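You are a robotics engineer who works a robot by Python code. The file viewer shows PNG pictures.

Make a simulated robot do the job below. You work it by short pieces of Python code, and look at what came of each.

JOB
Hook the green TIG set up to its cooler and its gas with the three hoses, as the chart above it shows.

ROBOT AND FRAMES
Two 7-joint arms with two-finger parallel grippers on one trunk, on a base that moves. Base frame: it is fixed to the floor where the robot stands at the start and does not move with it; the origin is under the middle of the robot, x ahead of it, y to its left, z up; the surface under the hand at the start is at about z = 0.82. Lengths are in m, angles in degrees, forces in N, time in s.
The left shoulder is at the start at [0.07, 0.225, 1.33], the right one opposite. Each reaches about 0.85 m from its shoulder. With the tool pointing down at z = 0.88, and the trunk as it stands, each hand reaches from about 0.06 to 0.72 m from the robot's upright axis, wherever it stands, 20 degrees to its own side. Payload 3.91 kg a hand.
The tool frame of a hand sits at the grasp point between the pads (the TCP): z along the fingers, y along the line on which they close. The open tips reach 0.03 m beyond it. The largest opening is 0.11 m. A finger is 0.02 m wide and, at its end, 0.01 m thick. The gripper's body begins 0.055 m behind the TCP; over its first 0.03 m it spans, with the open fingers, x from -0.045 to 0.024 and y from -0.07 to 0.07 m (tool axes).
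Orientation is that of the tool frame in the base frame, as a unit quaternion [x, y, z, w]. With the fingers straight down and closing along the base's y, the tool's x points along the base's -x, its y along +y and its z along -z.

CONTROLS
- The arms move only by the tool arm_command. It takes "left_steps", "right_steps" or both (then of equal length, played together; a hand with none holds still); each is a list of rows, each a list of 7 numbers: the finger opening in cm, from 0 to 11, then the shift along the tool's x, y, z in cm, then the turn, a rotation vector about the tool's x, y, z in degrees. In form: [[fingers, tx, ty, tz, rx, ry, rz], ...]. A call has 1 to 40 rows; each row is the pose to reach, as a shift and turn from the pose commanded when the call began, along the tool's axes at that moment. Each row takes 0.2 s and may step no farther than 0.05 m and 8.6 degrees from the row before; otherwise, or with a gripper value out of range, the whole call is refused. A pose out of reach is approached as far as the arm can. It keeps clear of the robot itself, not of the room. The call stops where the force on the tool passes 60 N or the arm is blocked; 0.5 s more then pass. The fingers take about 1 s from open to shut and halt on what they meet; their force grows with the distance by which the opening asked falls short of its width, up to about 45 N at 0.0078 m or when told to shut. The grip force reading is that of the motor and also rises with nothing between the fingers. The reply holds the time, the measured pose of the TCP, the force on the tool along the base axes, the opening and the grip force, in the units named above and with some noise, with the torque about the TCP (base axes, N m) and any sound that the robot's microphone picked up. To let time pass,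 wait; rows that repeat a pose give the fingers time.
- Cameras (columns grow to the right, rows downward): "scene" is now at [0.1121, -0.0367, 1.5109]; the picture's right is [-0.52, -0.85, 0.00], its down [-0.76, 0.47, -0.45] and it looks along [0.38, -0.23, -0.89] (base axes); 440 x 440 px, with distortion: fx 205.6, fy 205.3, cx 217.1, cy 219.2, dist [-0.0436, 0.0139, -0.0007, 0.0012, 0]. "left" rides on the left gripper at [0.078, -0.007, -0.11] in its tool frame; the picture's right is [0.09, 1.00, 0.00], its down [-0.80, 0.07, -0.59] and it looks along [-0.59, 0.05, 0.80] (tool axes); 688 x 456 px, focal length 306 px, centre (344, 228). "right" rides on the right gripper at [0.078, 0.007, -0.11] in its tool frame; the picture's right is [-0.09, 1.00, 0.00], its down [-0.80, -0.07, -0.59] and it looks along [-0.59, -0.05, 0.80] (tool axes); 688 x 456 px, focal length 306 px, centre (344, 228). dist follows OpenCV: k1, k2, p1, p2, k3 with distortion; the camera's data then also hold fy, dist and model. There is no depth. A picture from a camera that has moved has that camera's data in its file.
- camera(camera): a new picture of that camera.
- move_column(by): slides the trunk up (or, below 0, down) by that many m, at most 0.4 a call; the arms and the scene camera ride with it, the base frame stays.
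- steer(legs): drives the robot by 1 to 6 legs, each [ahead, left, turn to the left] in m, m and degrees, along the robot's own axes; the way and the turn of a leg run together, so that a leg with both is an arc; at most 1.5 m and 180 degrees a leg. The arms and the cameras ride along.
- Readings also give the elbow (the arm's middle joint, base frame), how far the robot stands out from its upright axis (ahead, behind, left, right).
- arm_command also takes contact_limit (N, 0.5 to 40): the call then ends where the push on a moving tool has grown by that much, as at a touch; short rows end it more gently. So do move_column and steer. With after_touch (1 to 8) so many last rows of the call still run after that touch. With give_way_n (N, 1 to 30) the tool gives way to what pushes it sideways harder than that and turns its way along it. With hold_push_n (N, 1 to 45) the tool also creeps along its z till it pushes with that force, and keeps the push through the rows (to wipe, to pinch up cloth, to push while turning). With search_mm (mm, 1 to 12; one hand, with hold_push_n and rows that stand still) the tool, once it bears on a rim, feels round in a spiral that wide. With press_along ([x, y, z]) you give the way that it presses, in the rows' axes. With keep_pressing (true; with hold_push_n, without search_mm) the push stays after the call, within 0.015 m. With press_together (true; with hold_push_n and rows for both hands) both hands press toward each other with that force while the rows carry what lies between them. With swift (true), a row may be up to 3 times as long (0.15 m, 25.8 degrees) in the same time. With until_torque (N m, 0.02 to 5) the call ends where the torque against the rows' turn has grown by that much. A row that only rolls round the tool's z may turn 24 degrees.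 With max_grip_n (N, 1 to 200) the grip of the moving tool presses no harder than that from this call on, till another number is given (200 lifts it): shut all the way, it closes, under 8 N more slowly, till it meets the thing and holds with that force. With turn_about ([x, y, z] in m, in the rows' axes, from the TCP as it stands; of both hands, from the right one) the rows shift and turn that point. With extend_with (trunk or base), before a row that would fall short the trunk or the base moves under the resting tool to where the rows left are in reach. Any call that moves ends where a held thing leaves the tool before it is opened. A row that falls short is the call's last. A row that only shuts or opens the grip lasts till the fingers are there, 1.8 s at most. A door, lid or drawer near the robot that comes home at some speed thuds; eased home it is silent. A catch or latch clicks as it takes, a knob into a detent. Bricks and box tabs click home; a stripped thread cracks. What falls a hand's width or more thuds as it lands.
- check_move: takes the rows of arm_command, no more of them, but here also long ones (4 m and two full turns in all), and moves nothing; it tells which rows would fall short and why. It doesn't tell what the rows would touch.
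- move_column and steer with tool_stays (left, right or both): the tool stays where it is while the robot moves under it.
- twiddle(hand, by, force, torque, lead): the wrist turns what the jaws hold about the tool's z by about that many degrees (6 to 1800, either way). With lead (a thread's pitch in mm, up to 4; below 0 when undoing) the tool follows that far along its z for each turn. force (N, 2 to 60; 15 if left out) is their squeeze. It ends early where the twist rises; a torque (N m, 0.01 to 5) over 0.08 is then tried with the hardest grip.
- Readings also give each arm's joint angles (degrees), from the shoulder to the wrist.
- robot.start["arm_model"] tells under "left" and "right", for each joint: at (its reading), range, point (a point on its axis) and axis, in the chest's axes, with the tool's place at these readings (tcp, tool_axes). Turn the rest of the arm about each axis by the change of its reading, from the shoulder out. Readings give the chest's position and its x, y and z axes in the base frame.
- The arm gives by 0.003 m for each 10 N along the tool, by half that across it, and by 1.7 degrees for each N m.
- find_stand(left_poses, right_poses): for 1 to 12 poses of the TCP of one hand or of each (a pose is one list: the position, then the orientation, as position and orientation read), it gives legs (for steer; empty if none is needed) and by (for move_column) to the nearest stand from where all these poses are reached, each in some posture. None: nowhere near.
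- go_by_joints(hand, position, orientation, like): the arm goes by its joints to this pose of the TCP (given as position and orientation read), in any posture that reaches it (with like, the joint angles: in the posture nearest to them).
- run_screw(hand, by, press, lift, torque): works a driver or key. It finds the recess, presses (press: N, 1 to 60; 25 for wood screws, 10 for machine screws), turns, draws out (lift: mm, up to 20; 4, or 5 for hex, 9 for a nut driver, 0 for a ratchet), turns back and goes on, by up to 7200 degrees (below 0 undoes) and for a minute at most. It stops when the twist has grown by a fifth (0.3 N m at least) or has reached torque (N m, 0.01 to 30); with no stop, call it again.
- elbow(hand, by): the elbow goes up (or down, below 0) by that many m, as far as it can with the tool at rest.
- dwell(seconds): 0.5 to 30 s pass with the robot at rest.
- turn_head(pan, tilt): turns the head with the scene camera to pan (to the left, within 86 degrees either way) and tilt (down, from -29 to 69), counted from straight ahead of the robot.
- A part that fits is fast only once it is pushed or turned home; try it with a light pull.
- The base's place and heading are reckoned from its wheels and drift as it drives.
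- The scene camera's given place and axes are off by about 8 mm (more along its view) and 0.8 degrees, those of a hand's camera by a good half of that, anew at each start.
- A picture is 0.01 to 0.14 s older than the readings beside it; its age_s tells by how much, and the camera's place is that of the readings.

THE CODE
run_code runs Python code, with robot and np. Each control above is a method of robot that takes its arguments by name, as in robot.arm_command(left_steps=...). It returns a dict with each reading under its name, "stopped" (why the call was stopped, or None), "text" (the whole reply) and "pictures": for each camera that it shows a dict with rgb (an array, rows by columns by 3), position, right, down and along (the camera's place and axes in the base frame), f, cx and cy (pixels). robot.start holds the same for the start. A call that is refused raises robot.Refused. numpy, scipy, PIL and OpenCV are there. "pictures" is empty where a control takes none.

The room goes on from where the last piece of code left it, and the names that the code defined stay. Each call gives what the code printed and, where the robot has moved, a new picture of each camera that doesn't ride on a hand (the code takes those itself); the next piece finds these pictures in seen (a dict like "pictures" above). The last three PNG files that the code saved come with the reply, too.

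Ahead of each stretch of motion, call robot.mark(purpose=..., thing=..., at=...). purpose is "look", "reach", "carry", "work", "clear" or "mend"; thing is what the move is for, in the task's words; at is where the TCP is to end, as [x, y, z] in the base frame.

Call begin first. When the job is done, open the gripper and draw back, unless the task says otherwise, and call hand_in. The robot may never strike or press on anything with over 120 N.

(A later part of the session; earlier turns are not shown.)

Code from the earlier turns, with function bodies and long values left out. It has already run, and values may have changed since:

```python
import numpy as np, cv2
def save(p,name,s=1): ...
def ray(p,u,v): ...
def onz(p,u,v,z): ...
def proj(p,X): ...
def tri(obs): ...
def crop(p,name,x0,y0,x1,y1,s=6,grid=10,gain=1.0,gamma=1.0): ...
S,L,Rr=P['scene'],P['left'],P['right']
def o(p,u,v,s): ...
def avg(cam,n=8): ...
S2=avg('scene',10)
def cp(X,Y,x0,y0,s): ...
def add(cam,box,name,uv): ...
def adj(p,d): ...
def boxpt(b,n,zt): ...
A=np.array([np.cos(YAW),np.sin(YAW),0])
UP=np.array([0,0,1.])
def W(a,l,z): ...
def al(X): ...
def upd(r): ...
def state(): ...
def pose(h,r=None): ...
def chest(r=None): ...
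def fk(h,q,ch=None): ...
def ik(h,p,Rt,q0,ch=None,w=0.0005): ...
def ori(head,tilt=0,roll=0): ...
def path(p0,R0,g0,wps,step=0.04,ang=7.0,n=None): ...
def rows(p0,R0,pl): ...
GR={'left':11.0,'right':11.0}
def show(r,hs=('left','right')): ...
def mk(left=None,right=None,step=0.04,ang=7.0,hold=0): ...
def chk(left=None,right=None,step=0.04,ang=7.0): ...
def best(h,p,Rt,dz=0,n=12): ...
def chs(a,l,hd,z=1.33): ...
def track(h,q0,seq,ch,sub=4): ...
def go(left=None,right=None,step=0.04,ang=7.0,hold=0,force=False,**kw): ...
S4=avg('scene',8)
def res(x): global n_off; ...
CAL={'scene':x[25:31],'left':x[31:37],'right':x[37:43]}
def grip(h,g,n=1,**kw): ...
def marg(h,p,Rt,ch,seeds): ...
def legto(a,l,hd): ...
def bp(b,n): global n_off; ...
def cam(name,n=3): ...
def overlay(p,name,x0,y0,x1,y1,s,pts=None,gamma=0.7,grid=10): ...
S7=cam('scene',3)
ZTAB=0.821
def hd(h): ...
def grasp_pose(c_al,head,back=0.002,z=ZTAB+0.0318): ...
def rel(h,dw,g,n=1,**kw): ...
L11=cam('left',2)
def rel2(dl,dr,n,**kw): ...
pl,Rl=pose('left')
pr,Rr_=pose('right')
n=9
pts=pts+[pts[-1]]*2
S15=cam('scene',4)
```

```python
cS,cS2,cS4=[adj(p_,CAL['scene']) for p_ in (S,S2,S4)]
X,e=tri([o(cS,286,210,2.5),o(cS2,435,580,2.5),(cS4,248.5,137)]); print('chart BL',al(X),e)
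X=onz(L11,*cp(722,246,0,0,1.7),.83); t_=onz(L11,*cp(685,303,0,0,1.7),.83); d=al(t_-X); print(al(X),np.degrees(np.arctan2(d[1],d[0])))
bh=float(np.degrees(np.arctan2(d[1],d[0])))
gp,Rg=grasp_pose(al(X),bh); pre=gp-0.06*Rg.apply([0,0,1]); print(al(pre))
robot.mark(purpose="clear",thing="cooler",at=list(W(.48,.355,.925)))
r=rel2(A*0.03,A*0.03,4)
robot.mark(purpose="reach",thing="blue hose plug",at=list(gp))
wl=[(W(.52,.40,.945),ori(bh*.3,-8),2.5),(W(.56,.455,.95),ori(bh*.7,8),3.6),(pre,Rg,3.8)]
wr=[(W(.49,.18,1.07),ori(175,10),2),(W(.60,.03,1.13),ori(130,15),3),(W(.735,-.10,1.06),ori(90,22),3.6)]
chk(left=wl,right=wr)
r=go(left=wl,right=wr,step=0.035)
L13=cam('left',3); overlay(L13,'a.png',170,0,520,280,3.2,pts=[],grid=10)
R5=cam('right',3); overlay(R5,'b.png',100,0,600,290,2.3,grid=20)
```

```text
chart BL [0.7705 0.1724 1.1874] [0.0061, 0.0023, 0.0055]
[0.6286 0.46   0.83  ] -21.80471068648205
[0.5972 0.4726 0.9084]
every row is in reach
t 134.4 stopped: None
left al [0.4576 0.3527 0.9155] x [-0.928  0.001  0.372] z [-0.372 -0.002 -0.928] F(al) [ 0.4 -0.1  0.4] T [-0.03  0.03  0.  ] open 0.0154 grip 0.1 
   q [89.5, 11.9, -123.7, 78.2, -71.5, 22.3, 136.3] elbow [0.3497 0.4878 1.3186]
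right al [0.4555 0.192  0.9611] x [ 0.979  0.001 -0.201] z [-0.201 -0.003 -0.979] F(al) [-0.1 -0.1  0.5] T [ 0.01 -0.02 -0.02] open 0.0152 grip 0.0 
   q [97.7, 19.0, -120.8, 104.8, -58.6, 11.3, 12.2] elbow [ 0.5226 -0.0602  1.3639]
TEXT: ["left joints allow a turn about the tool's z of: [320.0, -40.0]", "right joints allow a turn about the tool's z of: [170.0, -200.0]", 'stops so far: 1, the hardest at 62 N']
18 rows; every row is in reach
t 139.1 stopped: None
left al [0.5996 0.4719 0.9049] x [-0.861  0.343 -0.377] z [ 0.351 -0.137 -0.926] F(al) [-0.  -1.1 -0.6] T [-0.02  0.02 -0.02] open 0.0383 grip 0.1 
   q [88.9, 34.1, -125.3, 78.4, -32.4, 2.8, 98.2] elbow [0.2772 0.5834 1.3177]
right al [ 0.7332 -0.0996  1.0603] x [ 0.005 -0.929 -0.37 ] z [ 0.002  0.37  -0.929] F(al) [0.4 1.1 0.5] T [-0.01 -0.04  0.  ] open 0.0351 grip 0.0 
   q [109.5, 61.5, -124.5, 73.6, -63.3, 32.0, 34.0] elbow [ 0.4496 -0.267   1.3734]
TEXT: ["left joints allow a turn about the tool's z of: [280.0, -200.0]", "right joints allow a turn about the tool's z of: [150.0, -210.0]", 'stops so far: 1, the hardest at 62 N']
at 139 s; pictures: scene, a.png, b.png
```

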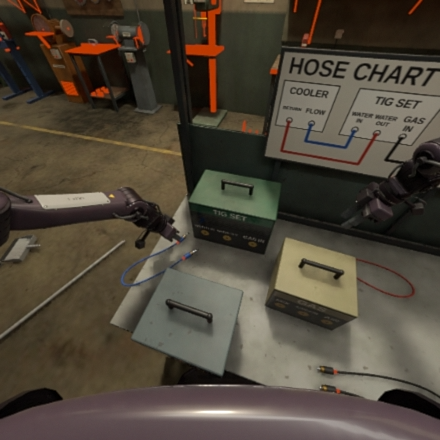

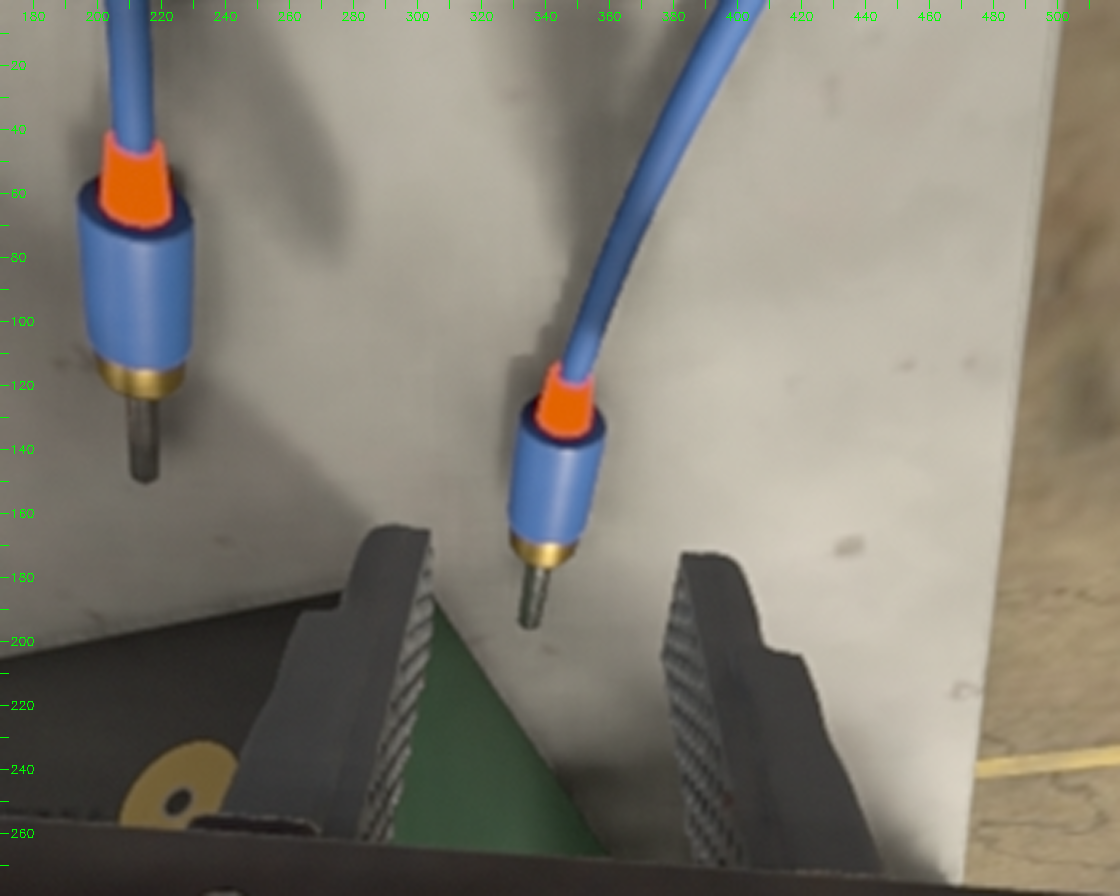

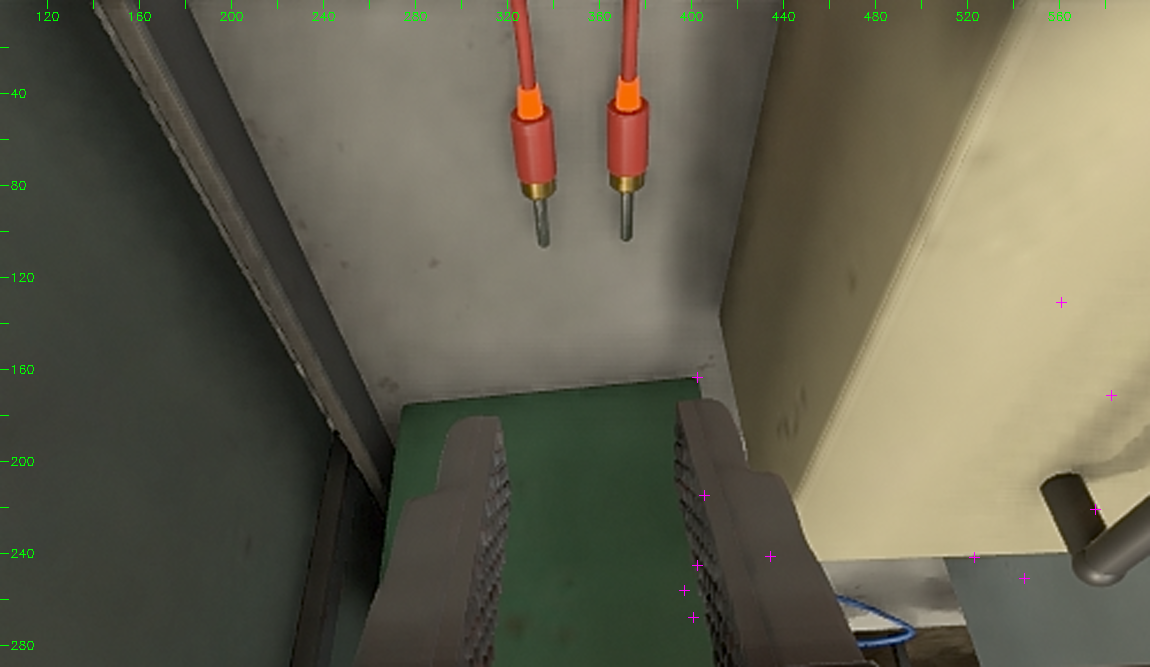

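```python
Sx=cam('scene',6); overlay(Sx,'b.png',240,20,440,200,5,pts=[]); overlay(S7,'c.png',200,20,440,200,4.5,pts=[])
def measure_plug(P_,rear_uv,tip_uv,z=.830):
    rear=onz(P_,*rear_uv,z); tip=onz(P_,*tip_uv,z); d=al(tip-rear); head=float(np.degrees(np.arctan2(d[1],d[0])))
    print('rear',al(rear),'tip',al(tip),'len',round(np.linalg.norm(d),4),'head',round(head,1)); return rear,head
rear,head=measure_plug(L13,cp(564,422,170,0,3.2),cp(529,625,170,0,3.2))
measure_plug(L13,cp(136,208,170,0,3.2),cp(145,477,170,0,3.2))
cen=al(rear+hd(head)*0.014); gp,Rg=grasp_pose(cen,head,back=0.0,z=ZTAB+0.0315); print(al(gp))
r=go(left=[(gp,Rg,3.2)],step=0.02)
def close_at(h,z=ZTAB+0.0315,g0=2.8):
    p,Rq=pose(h); d=list(Rq.inv().apply([0,0,z-p[2]])*100)
    r=upd(robot.arm_command(**{h+'_steps':[[g0]+d+[0,0,0],[0]+d+[0,0,0]]},max_grip_n=200)); GR[h]=0; show(r,[h]); return r
r=close_at('left')
L14=cam('left',3); overlay(L14,'a.png',270,120,420,290,6,pts=[],grid=10); PG=pose('left')
```

```text
rear [0.6169 0.4673 0.83  ] tip [0.6772 0.4402 0.83  ] len 0.0661 head -24.2
rear [0.5571 0.413  0.83  ] tip [0.608  0.3767 0.83  ] len 0.0625 head -35.5
[0.6212 0.4653 0.8525]
t 141.0 stopped: None
left al [0.6186 0.4659 0.8547] x [-0.848  0.382 -0.367] z [ 0.334 -0.152 -0.93 ] F(al) [-0.3 -0.6  0. ] T [ 0.01 -0.02 -0.01] open 0.032 grip 0.2 
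   q [81.0, 26.4, -125.0, 64.6, -29.0, 7.1, 94.0] elbow [0.2998 0.5534 1.2791]
TEXT: ["left joints allow a turn about the tool's z of: [280.0, -210.0]", 'stops so far: 1, the hardest at 62 N']
t 141.7 stopped: None
left al [0.6195 0.4653 0.8519] x [-0.847  0.384 -0.367] z [ 0.334 -0.152 -0.93 ] F(al) [-0.5  0.   0.3] T [ 0.   -0.01 -0.01] open 0.0163 grip 45.0 
   q [80.6, 26.0, -124.9, 63.9, -28.9, 7.2, 93.9] elbow [0.3031 0.5493 1.2731]
TEXT: ["left joints allow a turn about the tool's z of: [280.0, -210.0]", 'stops so far: 1, the hardest at 62 N']
at 142 s; pictures: scene, b.png, c.png, a.png
```

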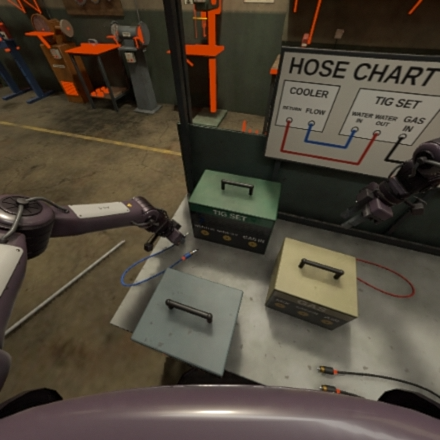

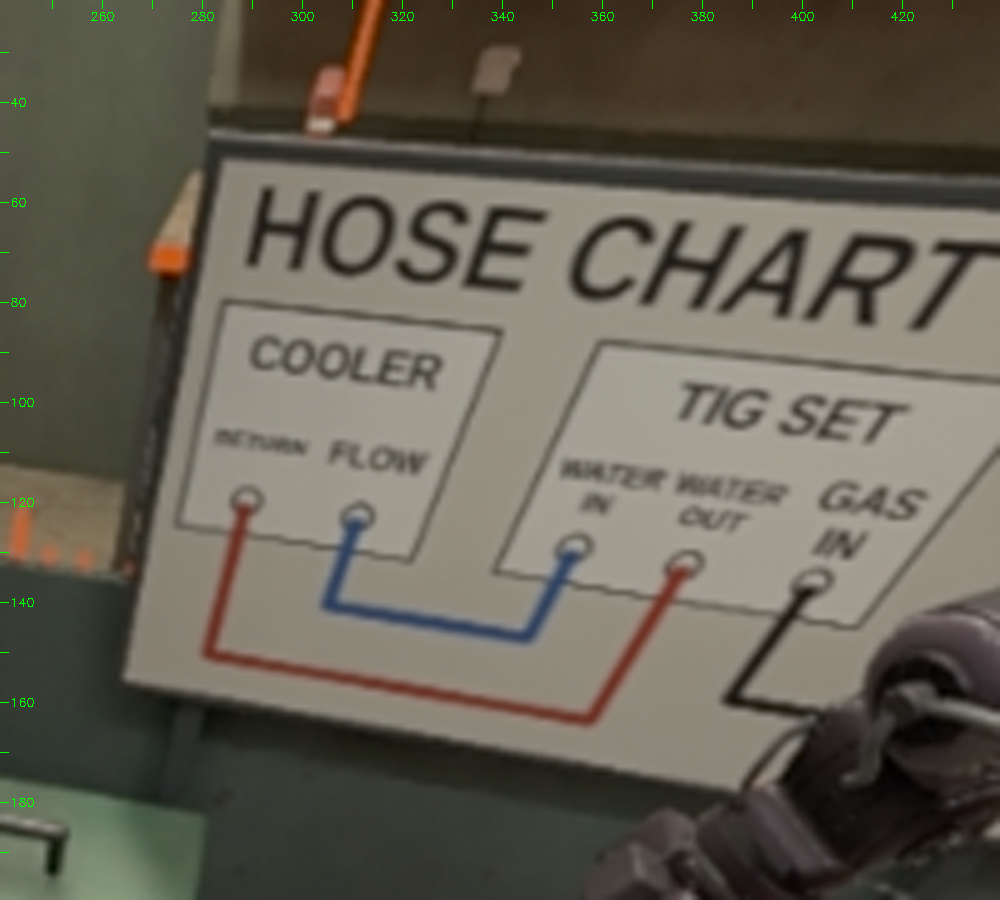

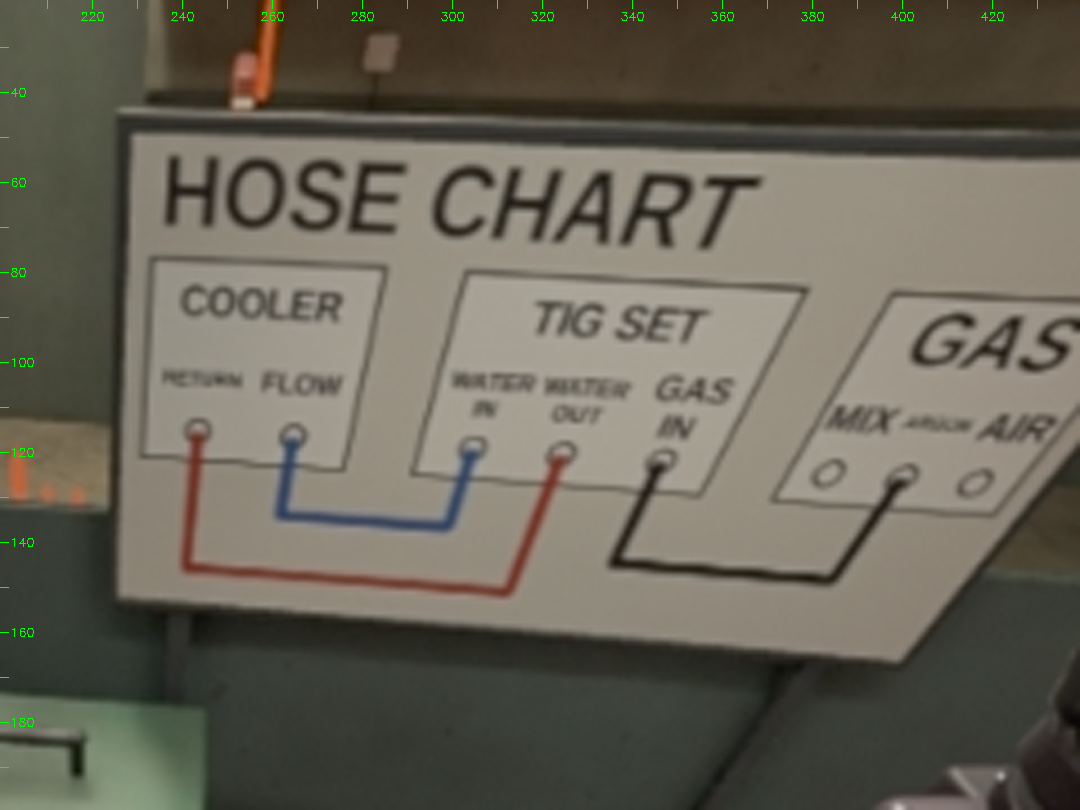

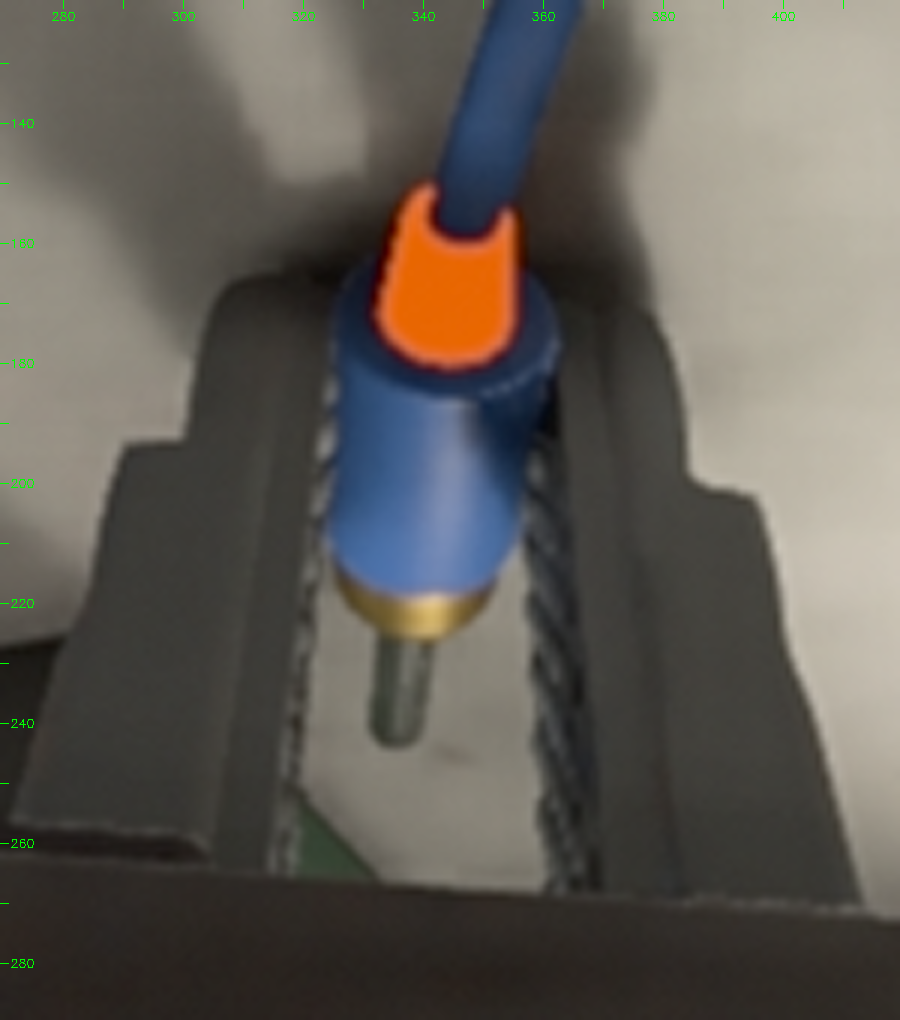

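```python
for nm,uvs in [('BL',[(cS,*cp(286,210,0,0,2.5)),(cS2,*cp(435,580,0,0,2.5)),(S7,*cp(117,598,200,20,4.5)),(Sx,*cp(124,680,240,20,5))]),('TL',[(cS2,*cp(60,53,155,150,6)),(S7,*cp(132,133,200,20,4.5)),(Sx,*cp(222,157,240,20,5))]),('BR',[(S7,*cp(902,662,200,20,4.5)),(cS2,*cp(955,487,155,150,6))])]:
    X,e=tri(uvs); print(nm,al(X),e)
measure_plug(R5,cp(531,114,100,0,2.3),cp(544,245,100,0,2.3)); measure_plug(R5,cp(628,104,100,0,2.3),cp(626,240,100,0,2.3))
X,e=tri([(L13,*cp(178,802,170,0,3.2)),(L11,*cp(577,305,0,0,1.7))]); print('WIN',al(X),e)
p,Rq=PG
tipw=onz(L14,335.4,241,.830); rearw=onz(L14,*cp(445,318,270,120,6),.830)
print('tip tool',Rq.inv().apply(tipw-p),'rear tool',Rq.inv().apply(rearw-p),np.linalg.norm(tipw-rearw))
```

```text
BL [0.8763 0.2013 1.1252] [0.0011, 0.0014, 0.0018, 0.0017]
TL [0.8787 0.2018 1.4234] [0.0005, 0.0026, 0.0022]
BR [ 0.8201 -0.3534  1.1598] [0.0001, 0.0001]
rear [ 0.75   -0.0517  0.83  ] tip [0.7516 0.0112 0.83  ] len 0.063 head 88.6
rear [ 0.7098 -0.0517  0.83  ] tip [0.7114 0.0126 0.83  ] len 0.0643 head 88.6
WIN [0.6596 0.3625 0.8803] [0.0001, 0.0001]
tip tool [-0.0505  0.0011  0.0435] rear tool [0.0112 0.001  0.0191] 0.06628234930538407
at 142 s; pictures: none, as the robot has not moved
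```

```python
TIP={'left':np.array([-0.0505,0.0011,0.0435])}
def tcp_for(h,tip,Rq): return tip-Rq.apply(TIP[h])
def tipnow(h):
    p,Rq=pose(h); return p+Rq.apply(TIP[h])
Ri=ori(1.8,21.5)
robot.mark(purpose="carry",thing="blue hose plug to WATER IN",at=list(tcp_for('left',W(.686,.363,.877),Ri)))
wl=[(W(.605,.468,.89),ori(-20,21.5),0),(W(.588,.44,.91),ori(-10,21.5),0),(tcp_for('left',W(.650,.3625,.884),Ri),Ri,0)]
r=go(left=wl,step=0.02,ang=5)
L15=cam('left',4); overlay(L15,'a.png',280,170,400,280,8,pts=[tipnow('left'),W(.660,.3625,.877)],grid=5); print(al(tipnow('left')))
```

```text
t 144.4 stopped: None
left al [0.587  0.3621 0.9069] x [-0.928 -0.031 -0.371] z [ 0.371  0.006 -0.929] F(al) [ 0.6  0.2 -0.5] T [-0.04  0.01 -0.01] open 0.0163 grip 45.3 
   q [84.3, 24.2, -116.5, 86.2, -44.7, -18.6, 132.9] elbow [0.3099 0.5441 1.2914]
TEXT: ["left joints allow a turn about the tool's z of: [320.0, -190.0]", 'stops so far: 1, the hardest at 62 N']
[0.6499 0.365  0.8852]
at 144 s; pictures: scene, a.png
```

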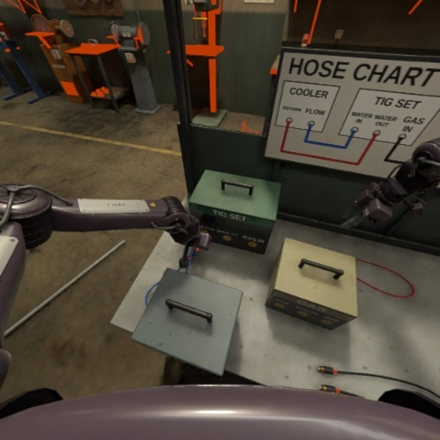

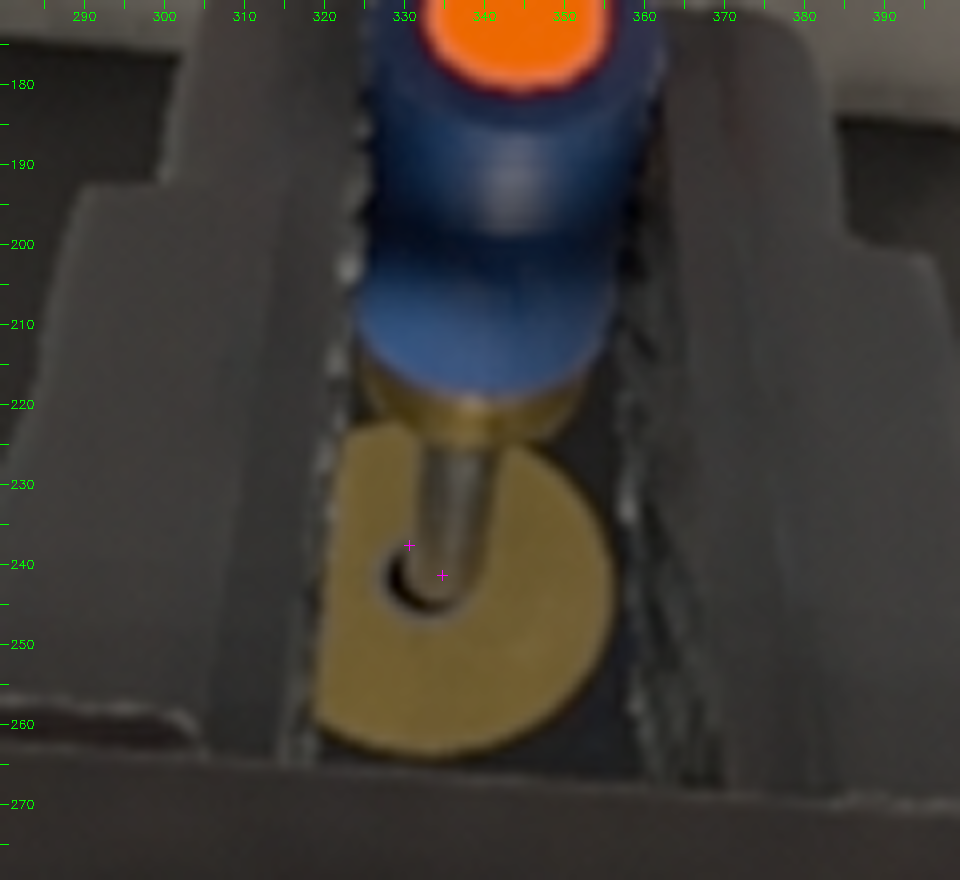

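```python
def onplane(P_,u,v,pt,nrm):
    o_,d=ray(P_,u,v); return o_+d*((pt-o_)@nrm)/(d@nrm)
hole=onplane(L15,333.2,242.5,W(.660,.3625,.88),hd(1.8)); print('hole',al(hole),'ring radius',23.2/305.7*((hole-L15['position'])@L15['along']))
print('tri',[ (al(X),e) for X,e in [tri([(L13,*cp(178,802,170,0,3.2)),(L11,*cp(577,305,0,0,1.7)),(L15,333.2,242.5)])]])
p,Rq=pose('left'); d=hole-0.004*hd(1.8)-tipnow('left'); print(al(d))
r=rel('left',d,0,n=3)
L16=cam('left',4); overlay(L16,'a.png',280,170,400,280,8,pts=[tipnow('left'),hole],grid=5); print(al(tipnow('left')))
```

```text
hole [0.6599 0.3645 0.8806] ring radius 0.016100822425080378
tri [(array([0.659 , 0.3634, 0.881 ]), [0.0004, 0.0009, 0.0011])]
[ 0.006  -0.0006 -0.0046]
t 145.2 stopped: None
left al [0.5929 0.3604 0.9026] x [-0.928 -0.031 -0.371] z [ 0.371  0.006 -0.929] F(al) [ 0.   0.2 -0.9] T [ 0.01 -0.02  0.01] open 0.0163 grip 45.1 
   q [83.7, 23.1, -116.4, 84.3, -44.3, -18.2, 132.3] elbow [0.313  0.5351 1.2927]
TEXT: ["left joints allow a turn about the tool's z of: [320.0, -190.0]", 'stops so far: 1, the hardest at 62 N']
[0.6559 0.3633 0.8809]
at 145 s; pictures: scene, a.png
```

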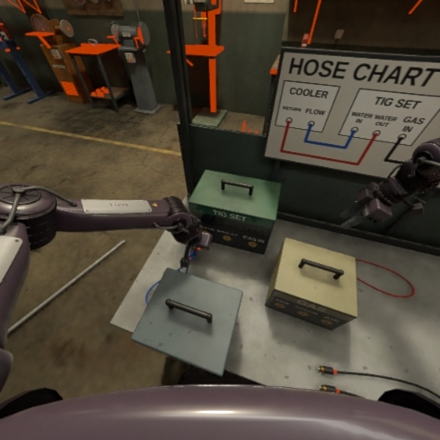

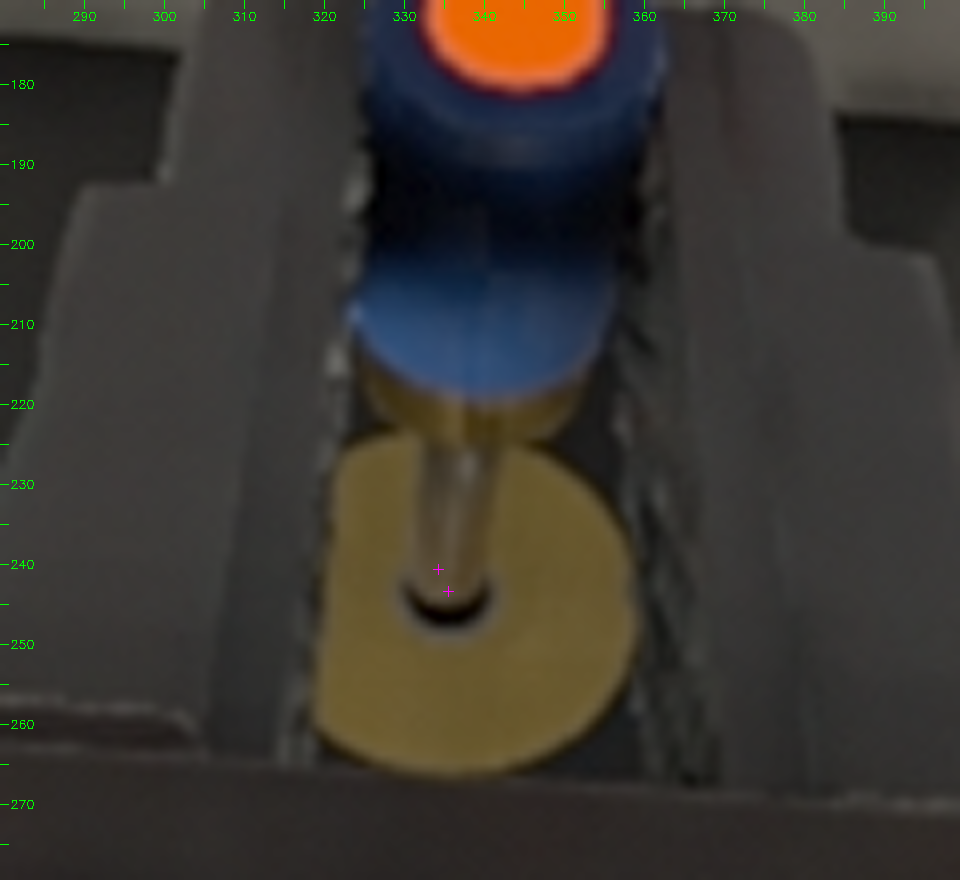

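```python
def push_in(h,head,F=25,search=4,n=6):
    p,Rq=pose(h); ax=Rq.inv().apply(hd(head)); t0=tipnow(h)
    kw=dict(hold_push_n=F,press_along=[float(v) for v in ax])
    if search: kw['search_mm']=search
    r=upd(robot.arm_command(**{h+'_steps':[[0,0,0,0,0,0,0]]*n},**kw)); show(r,[h]); print('tip',al(tipnow(h)),'moved',al(tipnow(h)-t0)); return r
robot.mark(purpose="work",thing="blue hose plug into WATER IN",at=list(pose('left')[0]+0.03*hd(1.8)))
r=push_in('left',1.8)
L17=cam('left',3); overlay(L17,'a.png',280,140,400,280,7,pts=[hole],grid=5)
```

```text
t 150.8 stopped: stopped in row 6 (left hand): it sank and bears again, or is held from two sides; the commanded pose is now the measured one
left al [0.6308 0.3615 0.904 ] x [-0.951 -0.027 -0.309] z [ 0.309  0.003 -0.951] F(al) [-7.7  0.8  1.8] T [-0.01 -0.04  0.02] open 0.0163 grip 45.2 
   q [82.5, 16.2, -113.8, 70.2, -48.8, -9.5, 128.3] elbow [0.3361 0.5093 1.2874]
TEXT: ["left joints allow a turn about the tool's z of: [320.0, -180.0]", 'the left tool went since the first touch: [0.0189, -0.006, 0.0028]', 'heard: snap', 'stops so far: 1, the hardest at 62 N', 'stopped in row 6 (left hand): it sank and bears again, or is held from two sides; the commanded pose is now the measured one']
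tip [0.6922 0.3641 0.8782] moved [ 0.0364  0.0008 -0.0027]
at 151 s; pictures: scene, a.png
```

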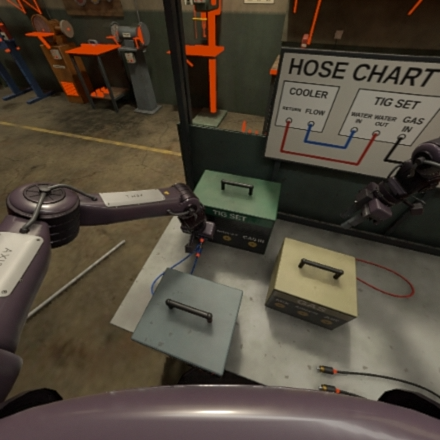

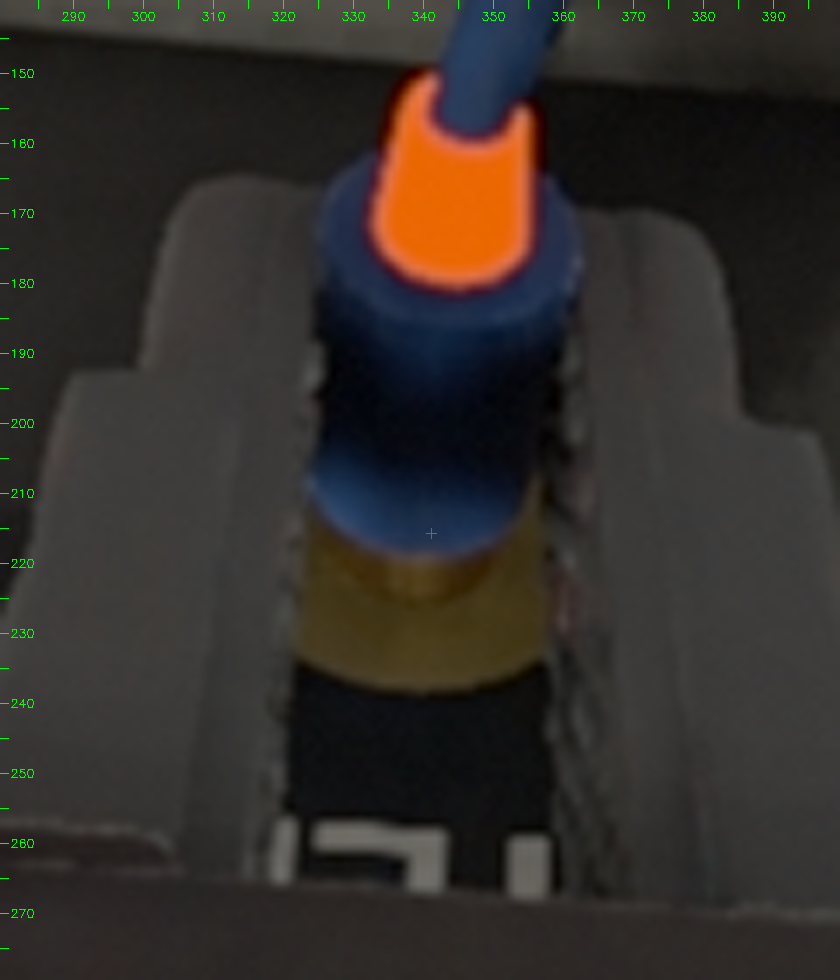

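```python
def pull_check(h,head,want=4.0,k=0.00042):
    F=np.array(state()[h+'_wrist_force'])@hd(head); dist=max(0.001,(want-F)*k); p,Rq=pose(h); d=Rq.inv().apply(-hd(head)*dist)*100
    rw=[[0]+list(np.round(d*u,3))+[0,0,0] for u in (.5,1,1,1)]
    r=upd(robot.arm_command(**{h+'_steps':rw})); show(r,[h]); print('pull',round(dist,4),'moved',al(pose(h)[0]-p)); return r
r=pull_check('left',1.8)
L18=cam('left',3); overlay(L18,'a.png',280,140,400,280,7,pts=[],grid=5)
```

```text
t 151.8 stopped: None
left al [0.6306 0.3614 0.9037] x [-0.949 -0.029 -0.315] z [ 0.315  0.004 -0.949] F(al) [ 3.7  1.3 -1.5] T [ 0.08 -0.12  0.04] open 0.0163 grip 44.6 
   q [82.5, 16.8, -113.6, 71.3, -48.6, -10.4, 128.6] elbow [0.3338 0.511  1.2885]
TEXT: ["left joints allow a turn about the tool's z of: [320.0, -180.0]", 'stops so far: 1, the hardest at 62 N']
pull 0.0049 moved [-0.0002 -0.0002 -0.0003]
at 152 s; pictures: scene, a.png
```

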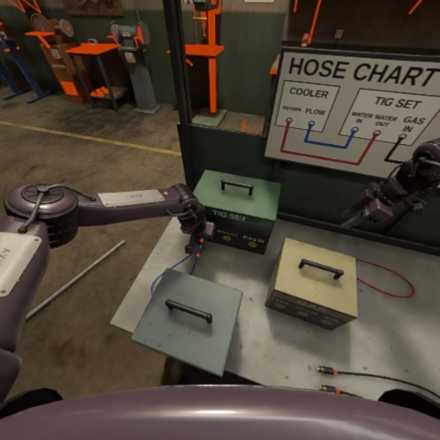

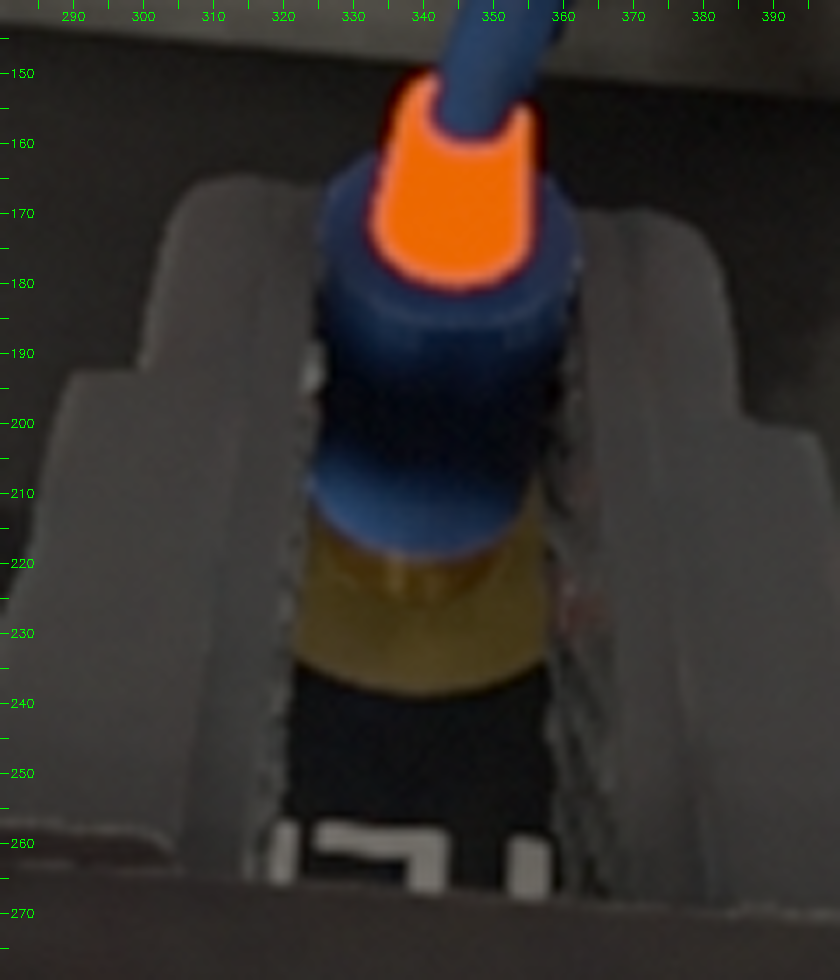

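```python
def release(h,head,g=3.2):
    F=np.array(state()[h+'_wrist_force'])@hd(head); p,Rq=pose(h); d=list(np.round(Rq.inv().apply(hd(head)*F*0.0004)*100,3))
    r=upd(robot.arm_command(**{h+'_steps':[[0]+d+[0,0,0],[g]+d+[0,0,0]]})); GR[h]=g; show(r,[h]); return r
robot.mark(purpose="clear",thing="blue hose plug in WATER IN",at=list(W(.60,.39,.97)))
r=release('left',1.8)
gp,Rg=grasp_pose((.5685,.405),-35.5); pre=gp-0.09*Rg.apply([0,0,1]); print(al(pre))
r=go(left=[(W(.617,.363,.945),ori(0,19),3.4),(W(.58,.40,.96),ori(-20,20),3.6),(pre,Rg,3.6)],step=0.025,ang=6)
L19=cam('left',3); overlay(L19,'a.png',120,0,560,280,2.6,pts=[],grid=10)
S16=cam('scene',4); overlay(S16,'b.png',90,190,290,350,5,pts=[])
```

```text
t 152.6 stopped: None
left al [0.6289 0.3606 0.9026] x [-0.952 -0.032 -0.305] z [ 0.305  0.003 -0.952] F(al) [-0.4  0.4 -0.5] T [-0.03  0.03  0.02] open 0.0325 grip 0.1 
   q [82.4, 16.5, -113.6, 70.8, -48.9, -9.9, 128.5] elbow [0.3334 0.5058 1.2849]
TEXT: ["left joints allow a turn about the tool's z of: [320.0, -180.0]", 'stops so far: 1, the hardest at 62 N']
[0.5319 0.4311 0.9362]
t 154.9 stopped: None
left al [0.5317 0.4329 0.936 ] x [-0.749  0.544 -0.379] z [ 0.31  -0.218 -0.925] F(al) [0.2 0.3 0.5] T [0.02 0.03 0.01] open 0.0356 grip 0.0 
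   q [91.6, 44.5, -122.3, 96.9, -36.5, -1.6, 86.5] elbow [0.2332 0.6134 1.3302]
TEXT: ["left joints allow a turn about the tool's z of: [270.0, -100.0]", 'stops so far: 1, the hardest at 62 N']
at 155 s; pictures: scene, a.png, b.png
```

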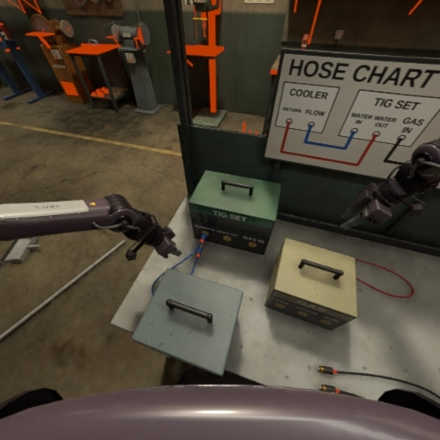

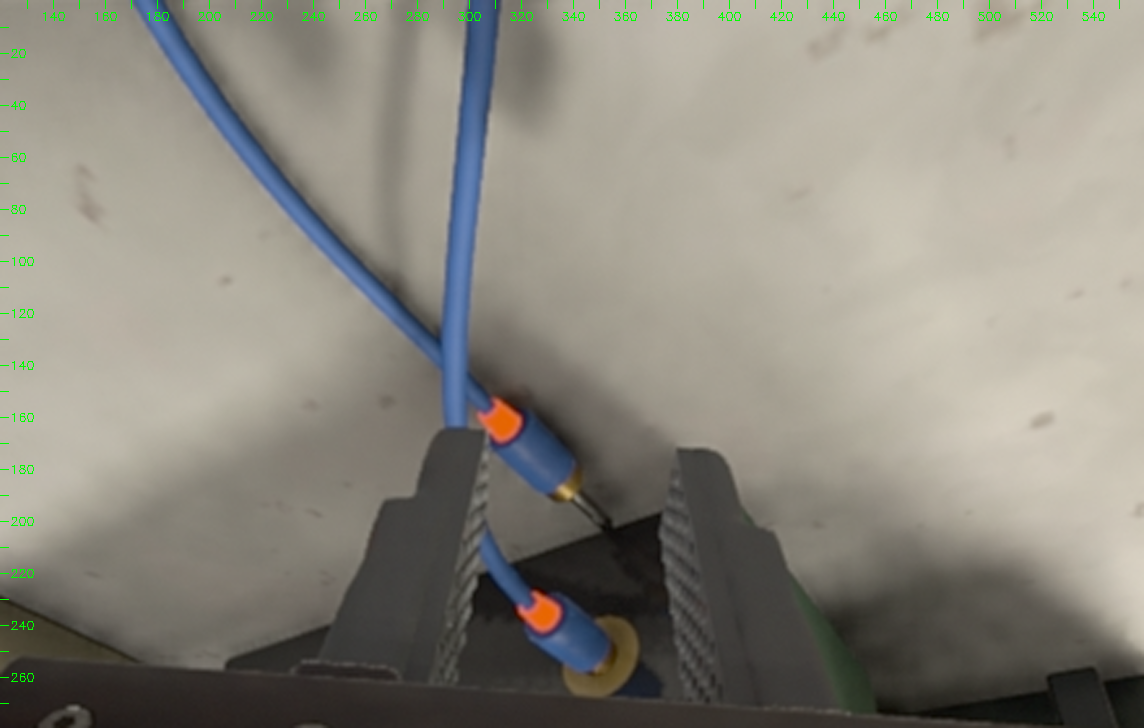

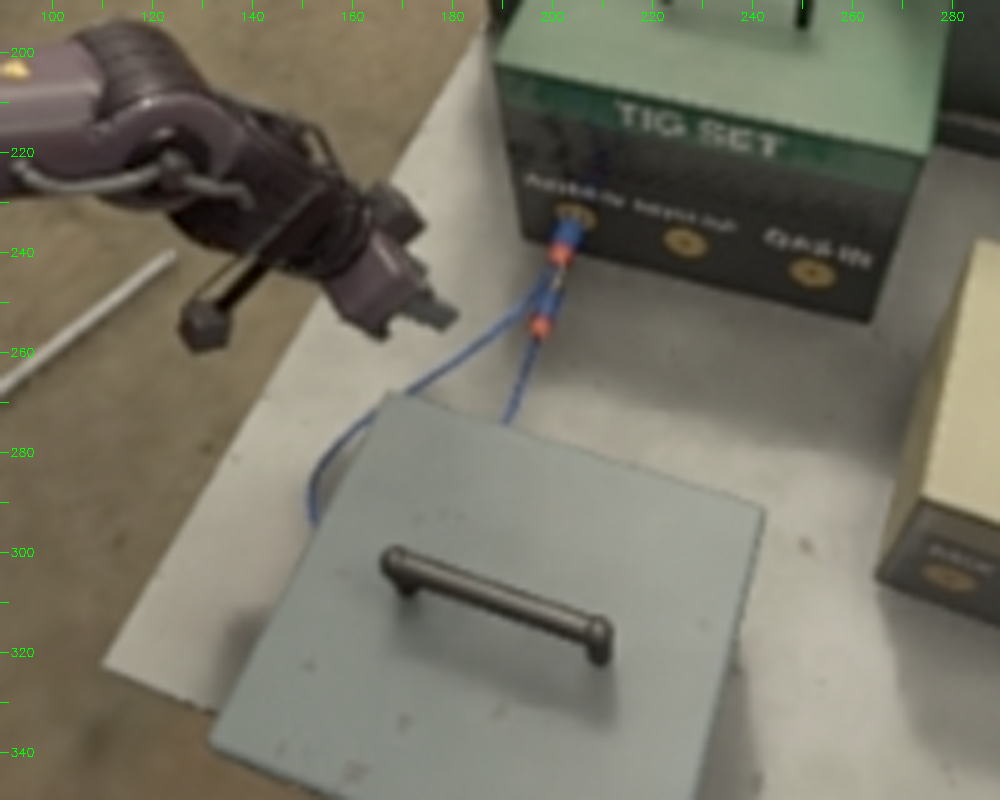

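```python
rear,head=measure_plug(L19,cp(509,431,120,0,2.6),cp(609,526,120,0,2.6))
print('strand 2',[al(onz(L19,*cp(X,Y,120,0,2.6),.8245)).round(3).tolist() for X,Y in [(440,352),(330,230),(230,120),(145,5)]])
def curve_tri(Pa,ptsa,Pb,polyb):
    pb=np.array(polyb,float); s=np.r_[0,np.cumsum(np.linalg.norm(np.diff(pb,axis=0),axis=1))]; ss=np.linspace(0,s[-1],200); dense=np.stack([np.interp(ss,s,pb[:,0]),np.interp(ss,s,pb[:,1])],1)
    for uv in ptsa:
        o_,d=ray(Pa,*uv); ts=np.linspace(.05,.7,600); X=o_+ts[:,None]*d; ok=X[:,2]>0.815; X=X[ok]; q=proj(Pb,X)
        D=np.linalg.norm(q[:,None]-dense[None],axis=2).min(1); i=D.argmin(); print(al(X[i]).round(3),D[i].round(1))
curve_tri(L19,[cp(X,Y,120,0,2.6) for X,Y in [(540,610),(490,548),(456,420),(457,300),(468,150),(482,5)]],S16,[cp(X,Y,90,190,5) for X,Y in [(562,250),(552,278),(525,305),(470,348),(410,390),(350,430),(318,470),(313,520)]])
```

```text
rear [0.5894 0.3672 0.83  ] tip [0.6519 0.3701 0.83  ] len 0.0625 head 2.6
strand 2 [[0.555, 0.365, 0.824], [0.509, 0.367, 0.824], [0.477, 0.368, 0.824], [0.452, 0.372, 0.824]]
[0.623 0.361 0.88 ] 0.1
[0.589 0.365 0.877] 0.1
[0.543 0.388 0.873] 0.1
[0.52  0.406 0.865] 0.1
[0.498 0.426 0.856] 0.1
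[0.481 0.441 0.849] 0.1
at 155 s; pictures: none, as the robot has not moved
```

```python
robot.mark(purpose="reach",thing="blue hose, near its free plug",at=list(W(.514,.3668,.8525)))
r=go(left=[(W(.53,.39,.95),ori(-12,-3),2.2),(W(.524,.3668,.915),ori(0,-15),1.8)],step=0.025,ang=7)
L20=cam('left',2); overlay(L20,'a.png',170,0,520,280,3.2,pts=[W(.51,.367,.8245),W(.55,.365,.8245),W(.477,.368,.8245)],grid=10)
```

```text
t 158.5 stopped: None
left al [0.5253 0.3685 0.9142] x [-0.964  0.002  0.265] z [-0.265 -0.002 -0.964] F(al) [-0.2  0.5  0.4] T [-0.01  0.02  0.  ] open 0.0185 grip 0.0 
   q [85.7, 9.1, -118.2, 62.7, -74.3, 18.2, 125.7] elbow [0.3551 0.4739 1.3002]
TEXT: ["left joints allow a turn about the tool's z of: [310.0, -50.0]", 'stops so far: 1, the hardest at 62 N']
at 158 s; pictures: scene, a.png
```

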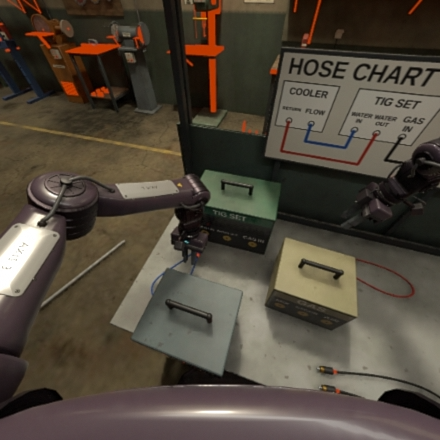

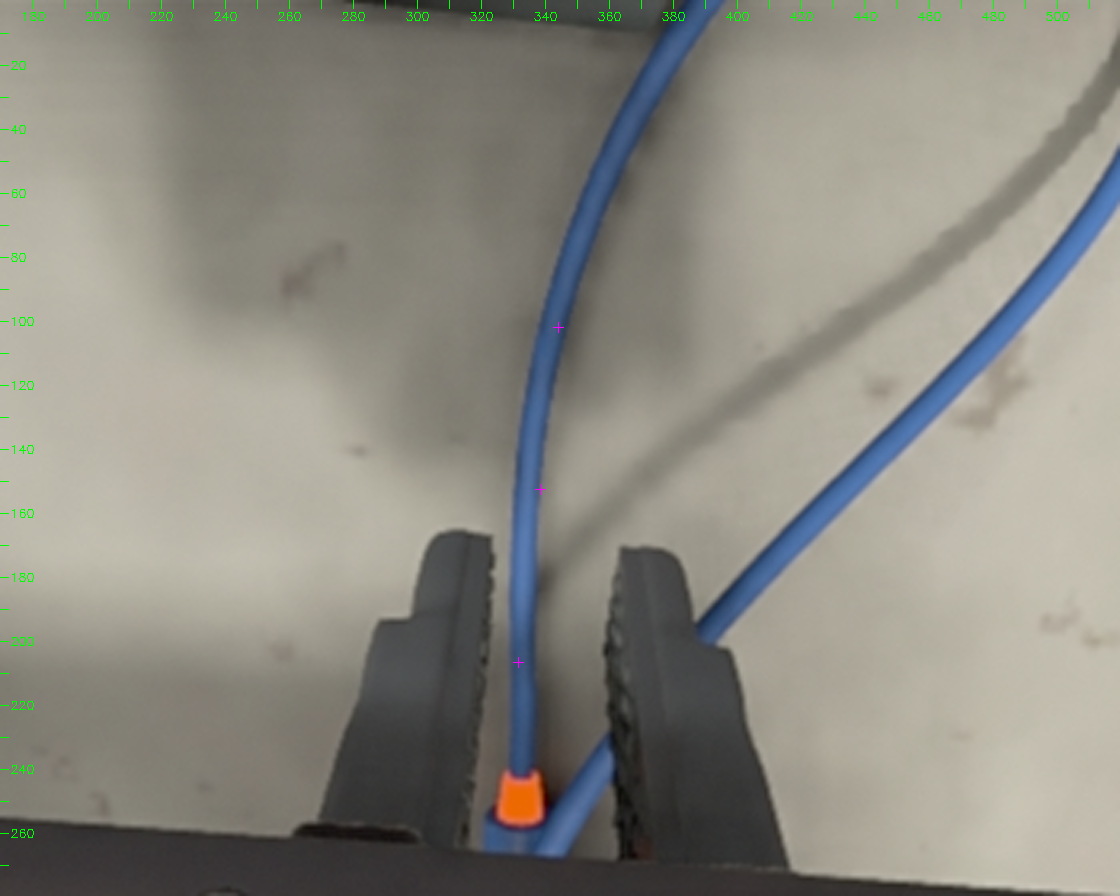

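```python
r=go(left=[(W(.514,.3637,.854),ori(0,-15),1.8)],step=0.02)
def pinch_at(h,z,g0=1.6,F=25):
    p,Rq=pose(h); d=list(Rq.inv().apply([0,0,z-p[2]])*100)
    r=upd(robot.arm_command(**{h+'_steps':[[g0]+d+[0,0,0],[0]+d+[0,0,0]]},max_grip_n=F)); GR[h]=0; show(r,[h]); return r
r=pinch_at('left',.8522)
L21=cam('left',2); overlay(L21,'a.png',170,0,520,280,3.2,pts=[],grid=10)
```

```text
t 160.1 stopped: None
left al [0.5133 0.361  0.8532] x [-0.966 -0.     0.257] z [-0.257 -0.001 -0.966] F(al) [ 0.9 -0.7  0.2] T [ 0.   -0.01  0.03] open 0.0185 grip 0.1 
   q [78.5, 7.0, -119.8, 57.8, -69.4, 14.6, 125.3] elbow [0.351  0.4646 1.2611]
TEXT: ["left joints allow a turn about the tool's z of: [310.0, -60.0]", 'stops so far: 1, the hardest at 62 N']
t 161.8 stopped: None
left al [0.5123 0.3607 0.8539] x [-0.968  0.001  0.252] z [-0.252  0.004 -0.968] F(al) [-0.4  1.3  0.4] T [ 0.01 -0.02 -0.01] open 0.0048 grip 45.2 
   q [79.9, 6.9, -121.7, 59.5, -68.1, 15.7, 127.1] elbow [0.3561 0.4623 1.2676]
TEXT: ["left joints allow a turn about the tool's z of: [310.0, -60.0]", 'stops so far: 1, the hardest at 62 N']
at 162 s; pictures: scene, a.png
```

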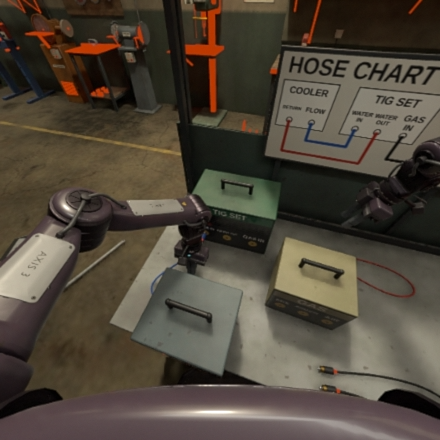

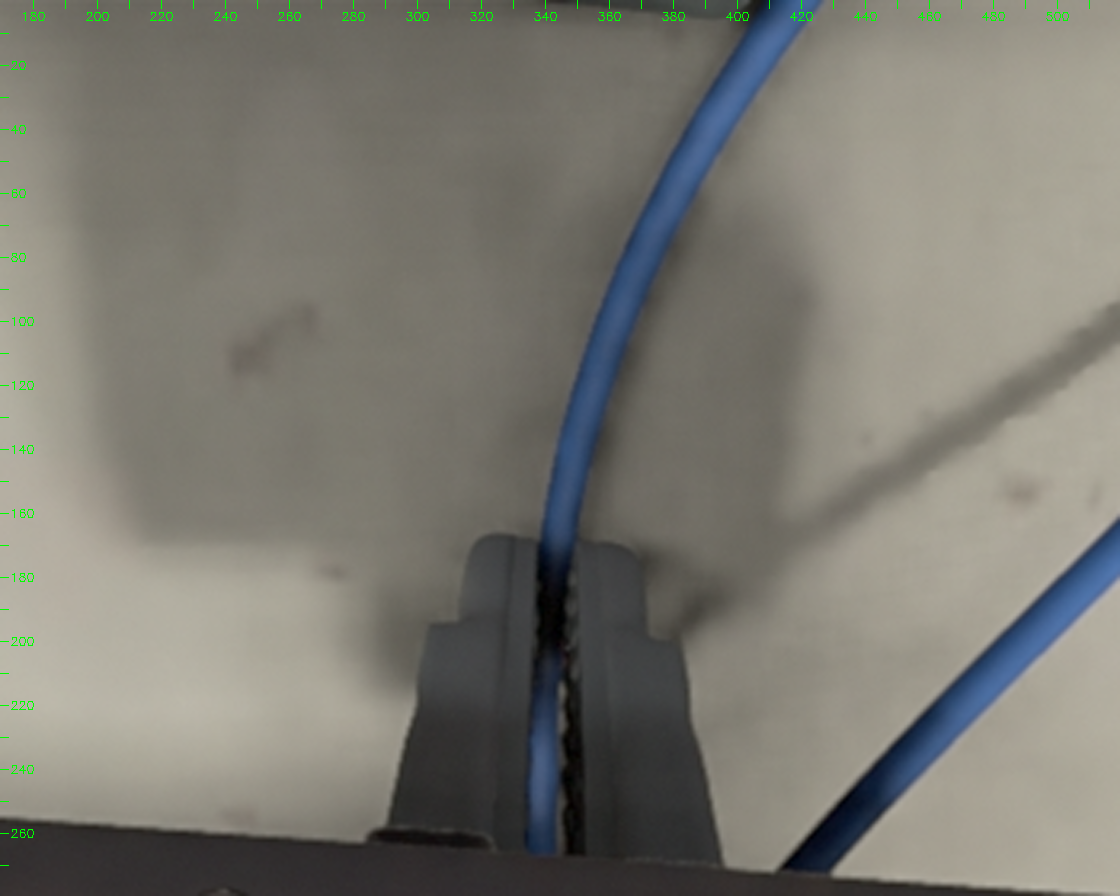

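```python
robot.mark(purpose="carry",thing="blue hose's free plug to the front left",at=list(W(.287,.515,.856)))
wl=[(W(.508,.345,.875),ori(-12,-15),0),(W(.495,.335,.93),ori(-25,-14),0),(W(.48,.36,1.02),ori(-30,-10),0),(W(.44,.45,1.045),ori(-35,-6),0),(W(.36,.48,1.02),ori(-35,-5),0)]
r=go(left=wl,step=0.02,ang=5)
S17=cam('scene',1); overlay(S17,'b.png',60,190,260,360,5,pts=[])
L22=cam('left',1); overlay(L22,'a.png',0,0,688,300,1.7,pts=[],grid=20)
```

```text
t 166.5 stopped: None
left al [0.3608 0.482  1.0204] x [-0.815  0.571  0.097] z [-0.082  0.053 -0.995] F(al) [ 0.2 -0.3 -1.1] T [-0.02 -0.04  0.01] open 0.0053 grip 27.0 
   q [114.2, 54.6, -129.3, 122.4, -71.8, 2.7, 99.9] elbow [0.1721 0.6357 1.3976]
TEXT: ["left joints allow a turn about the tool's z of: [270.0, -70.0]", 'stops so far: 1, the hardest at 62 N']
at 167 s; pictures: scene, b.png, a.png
```

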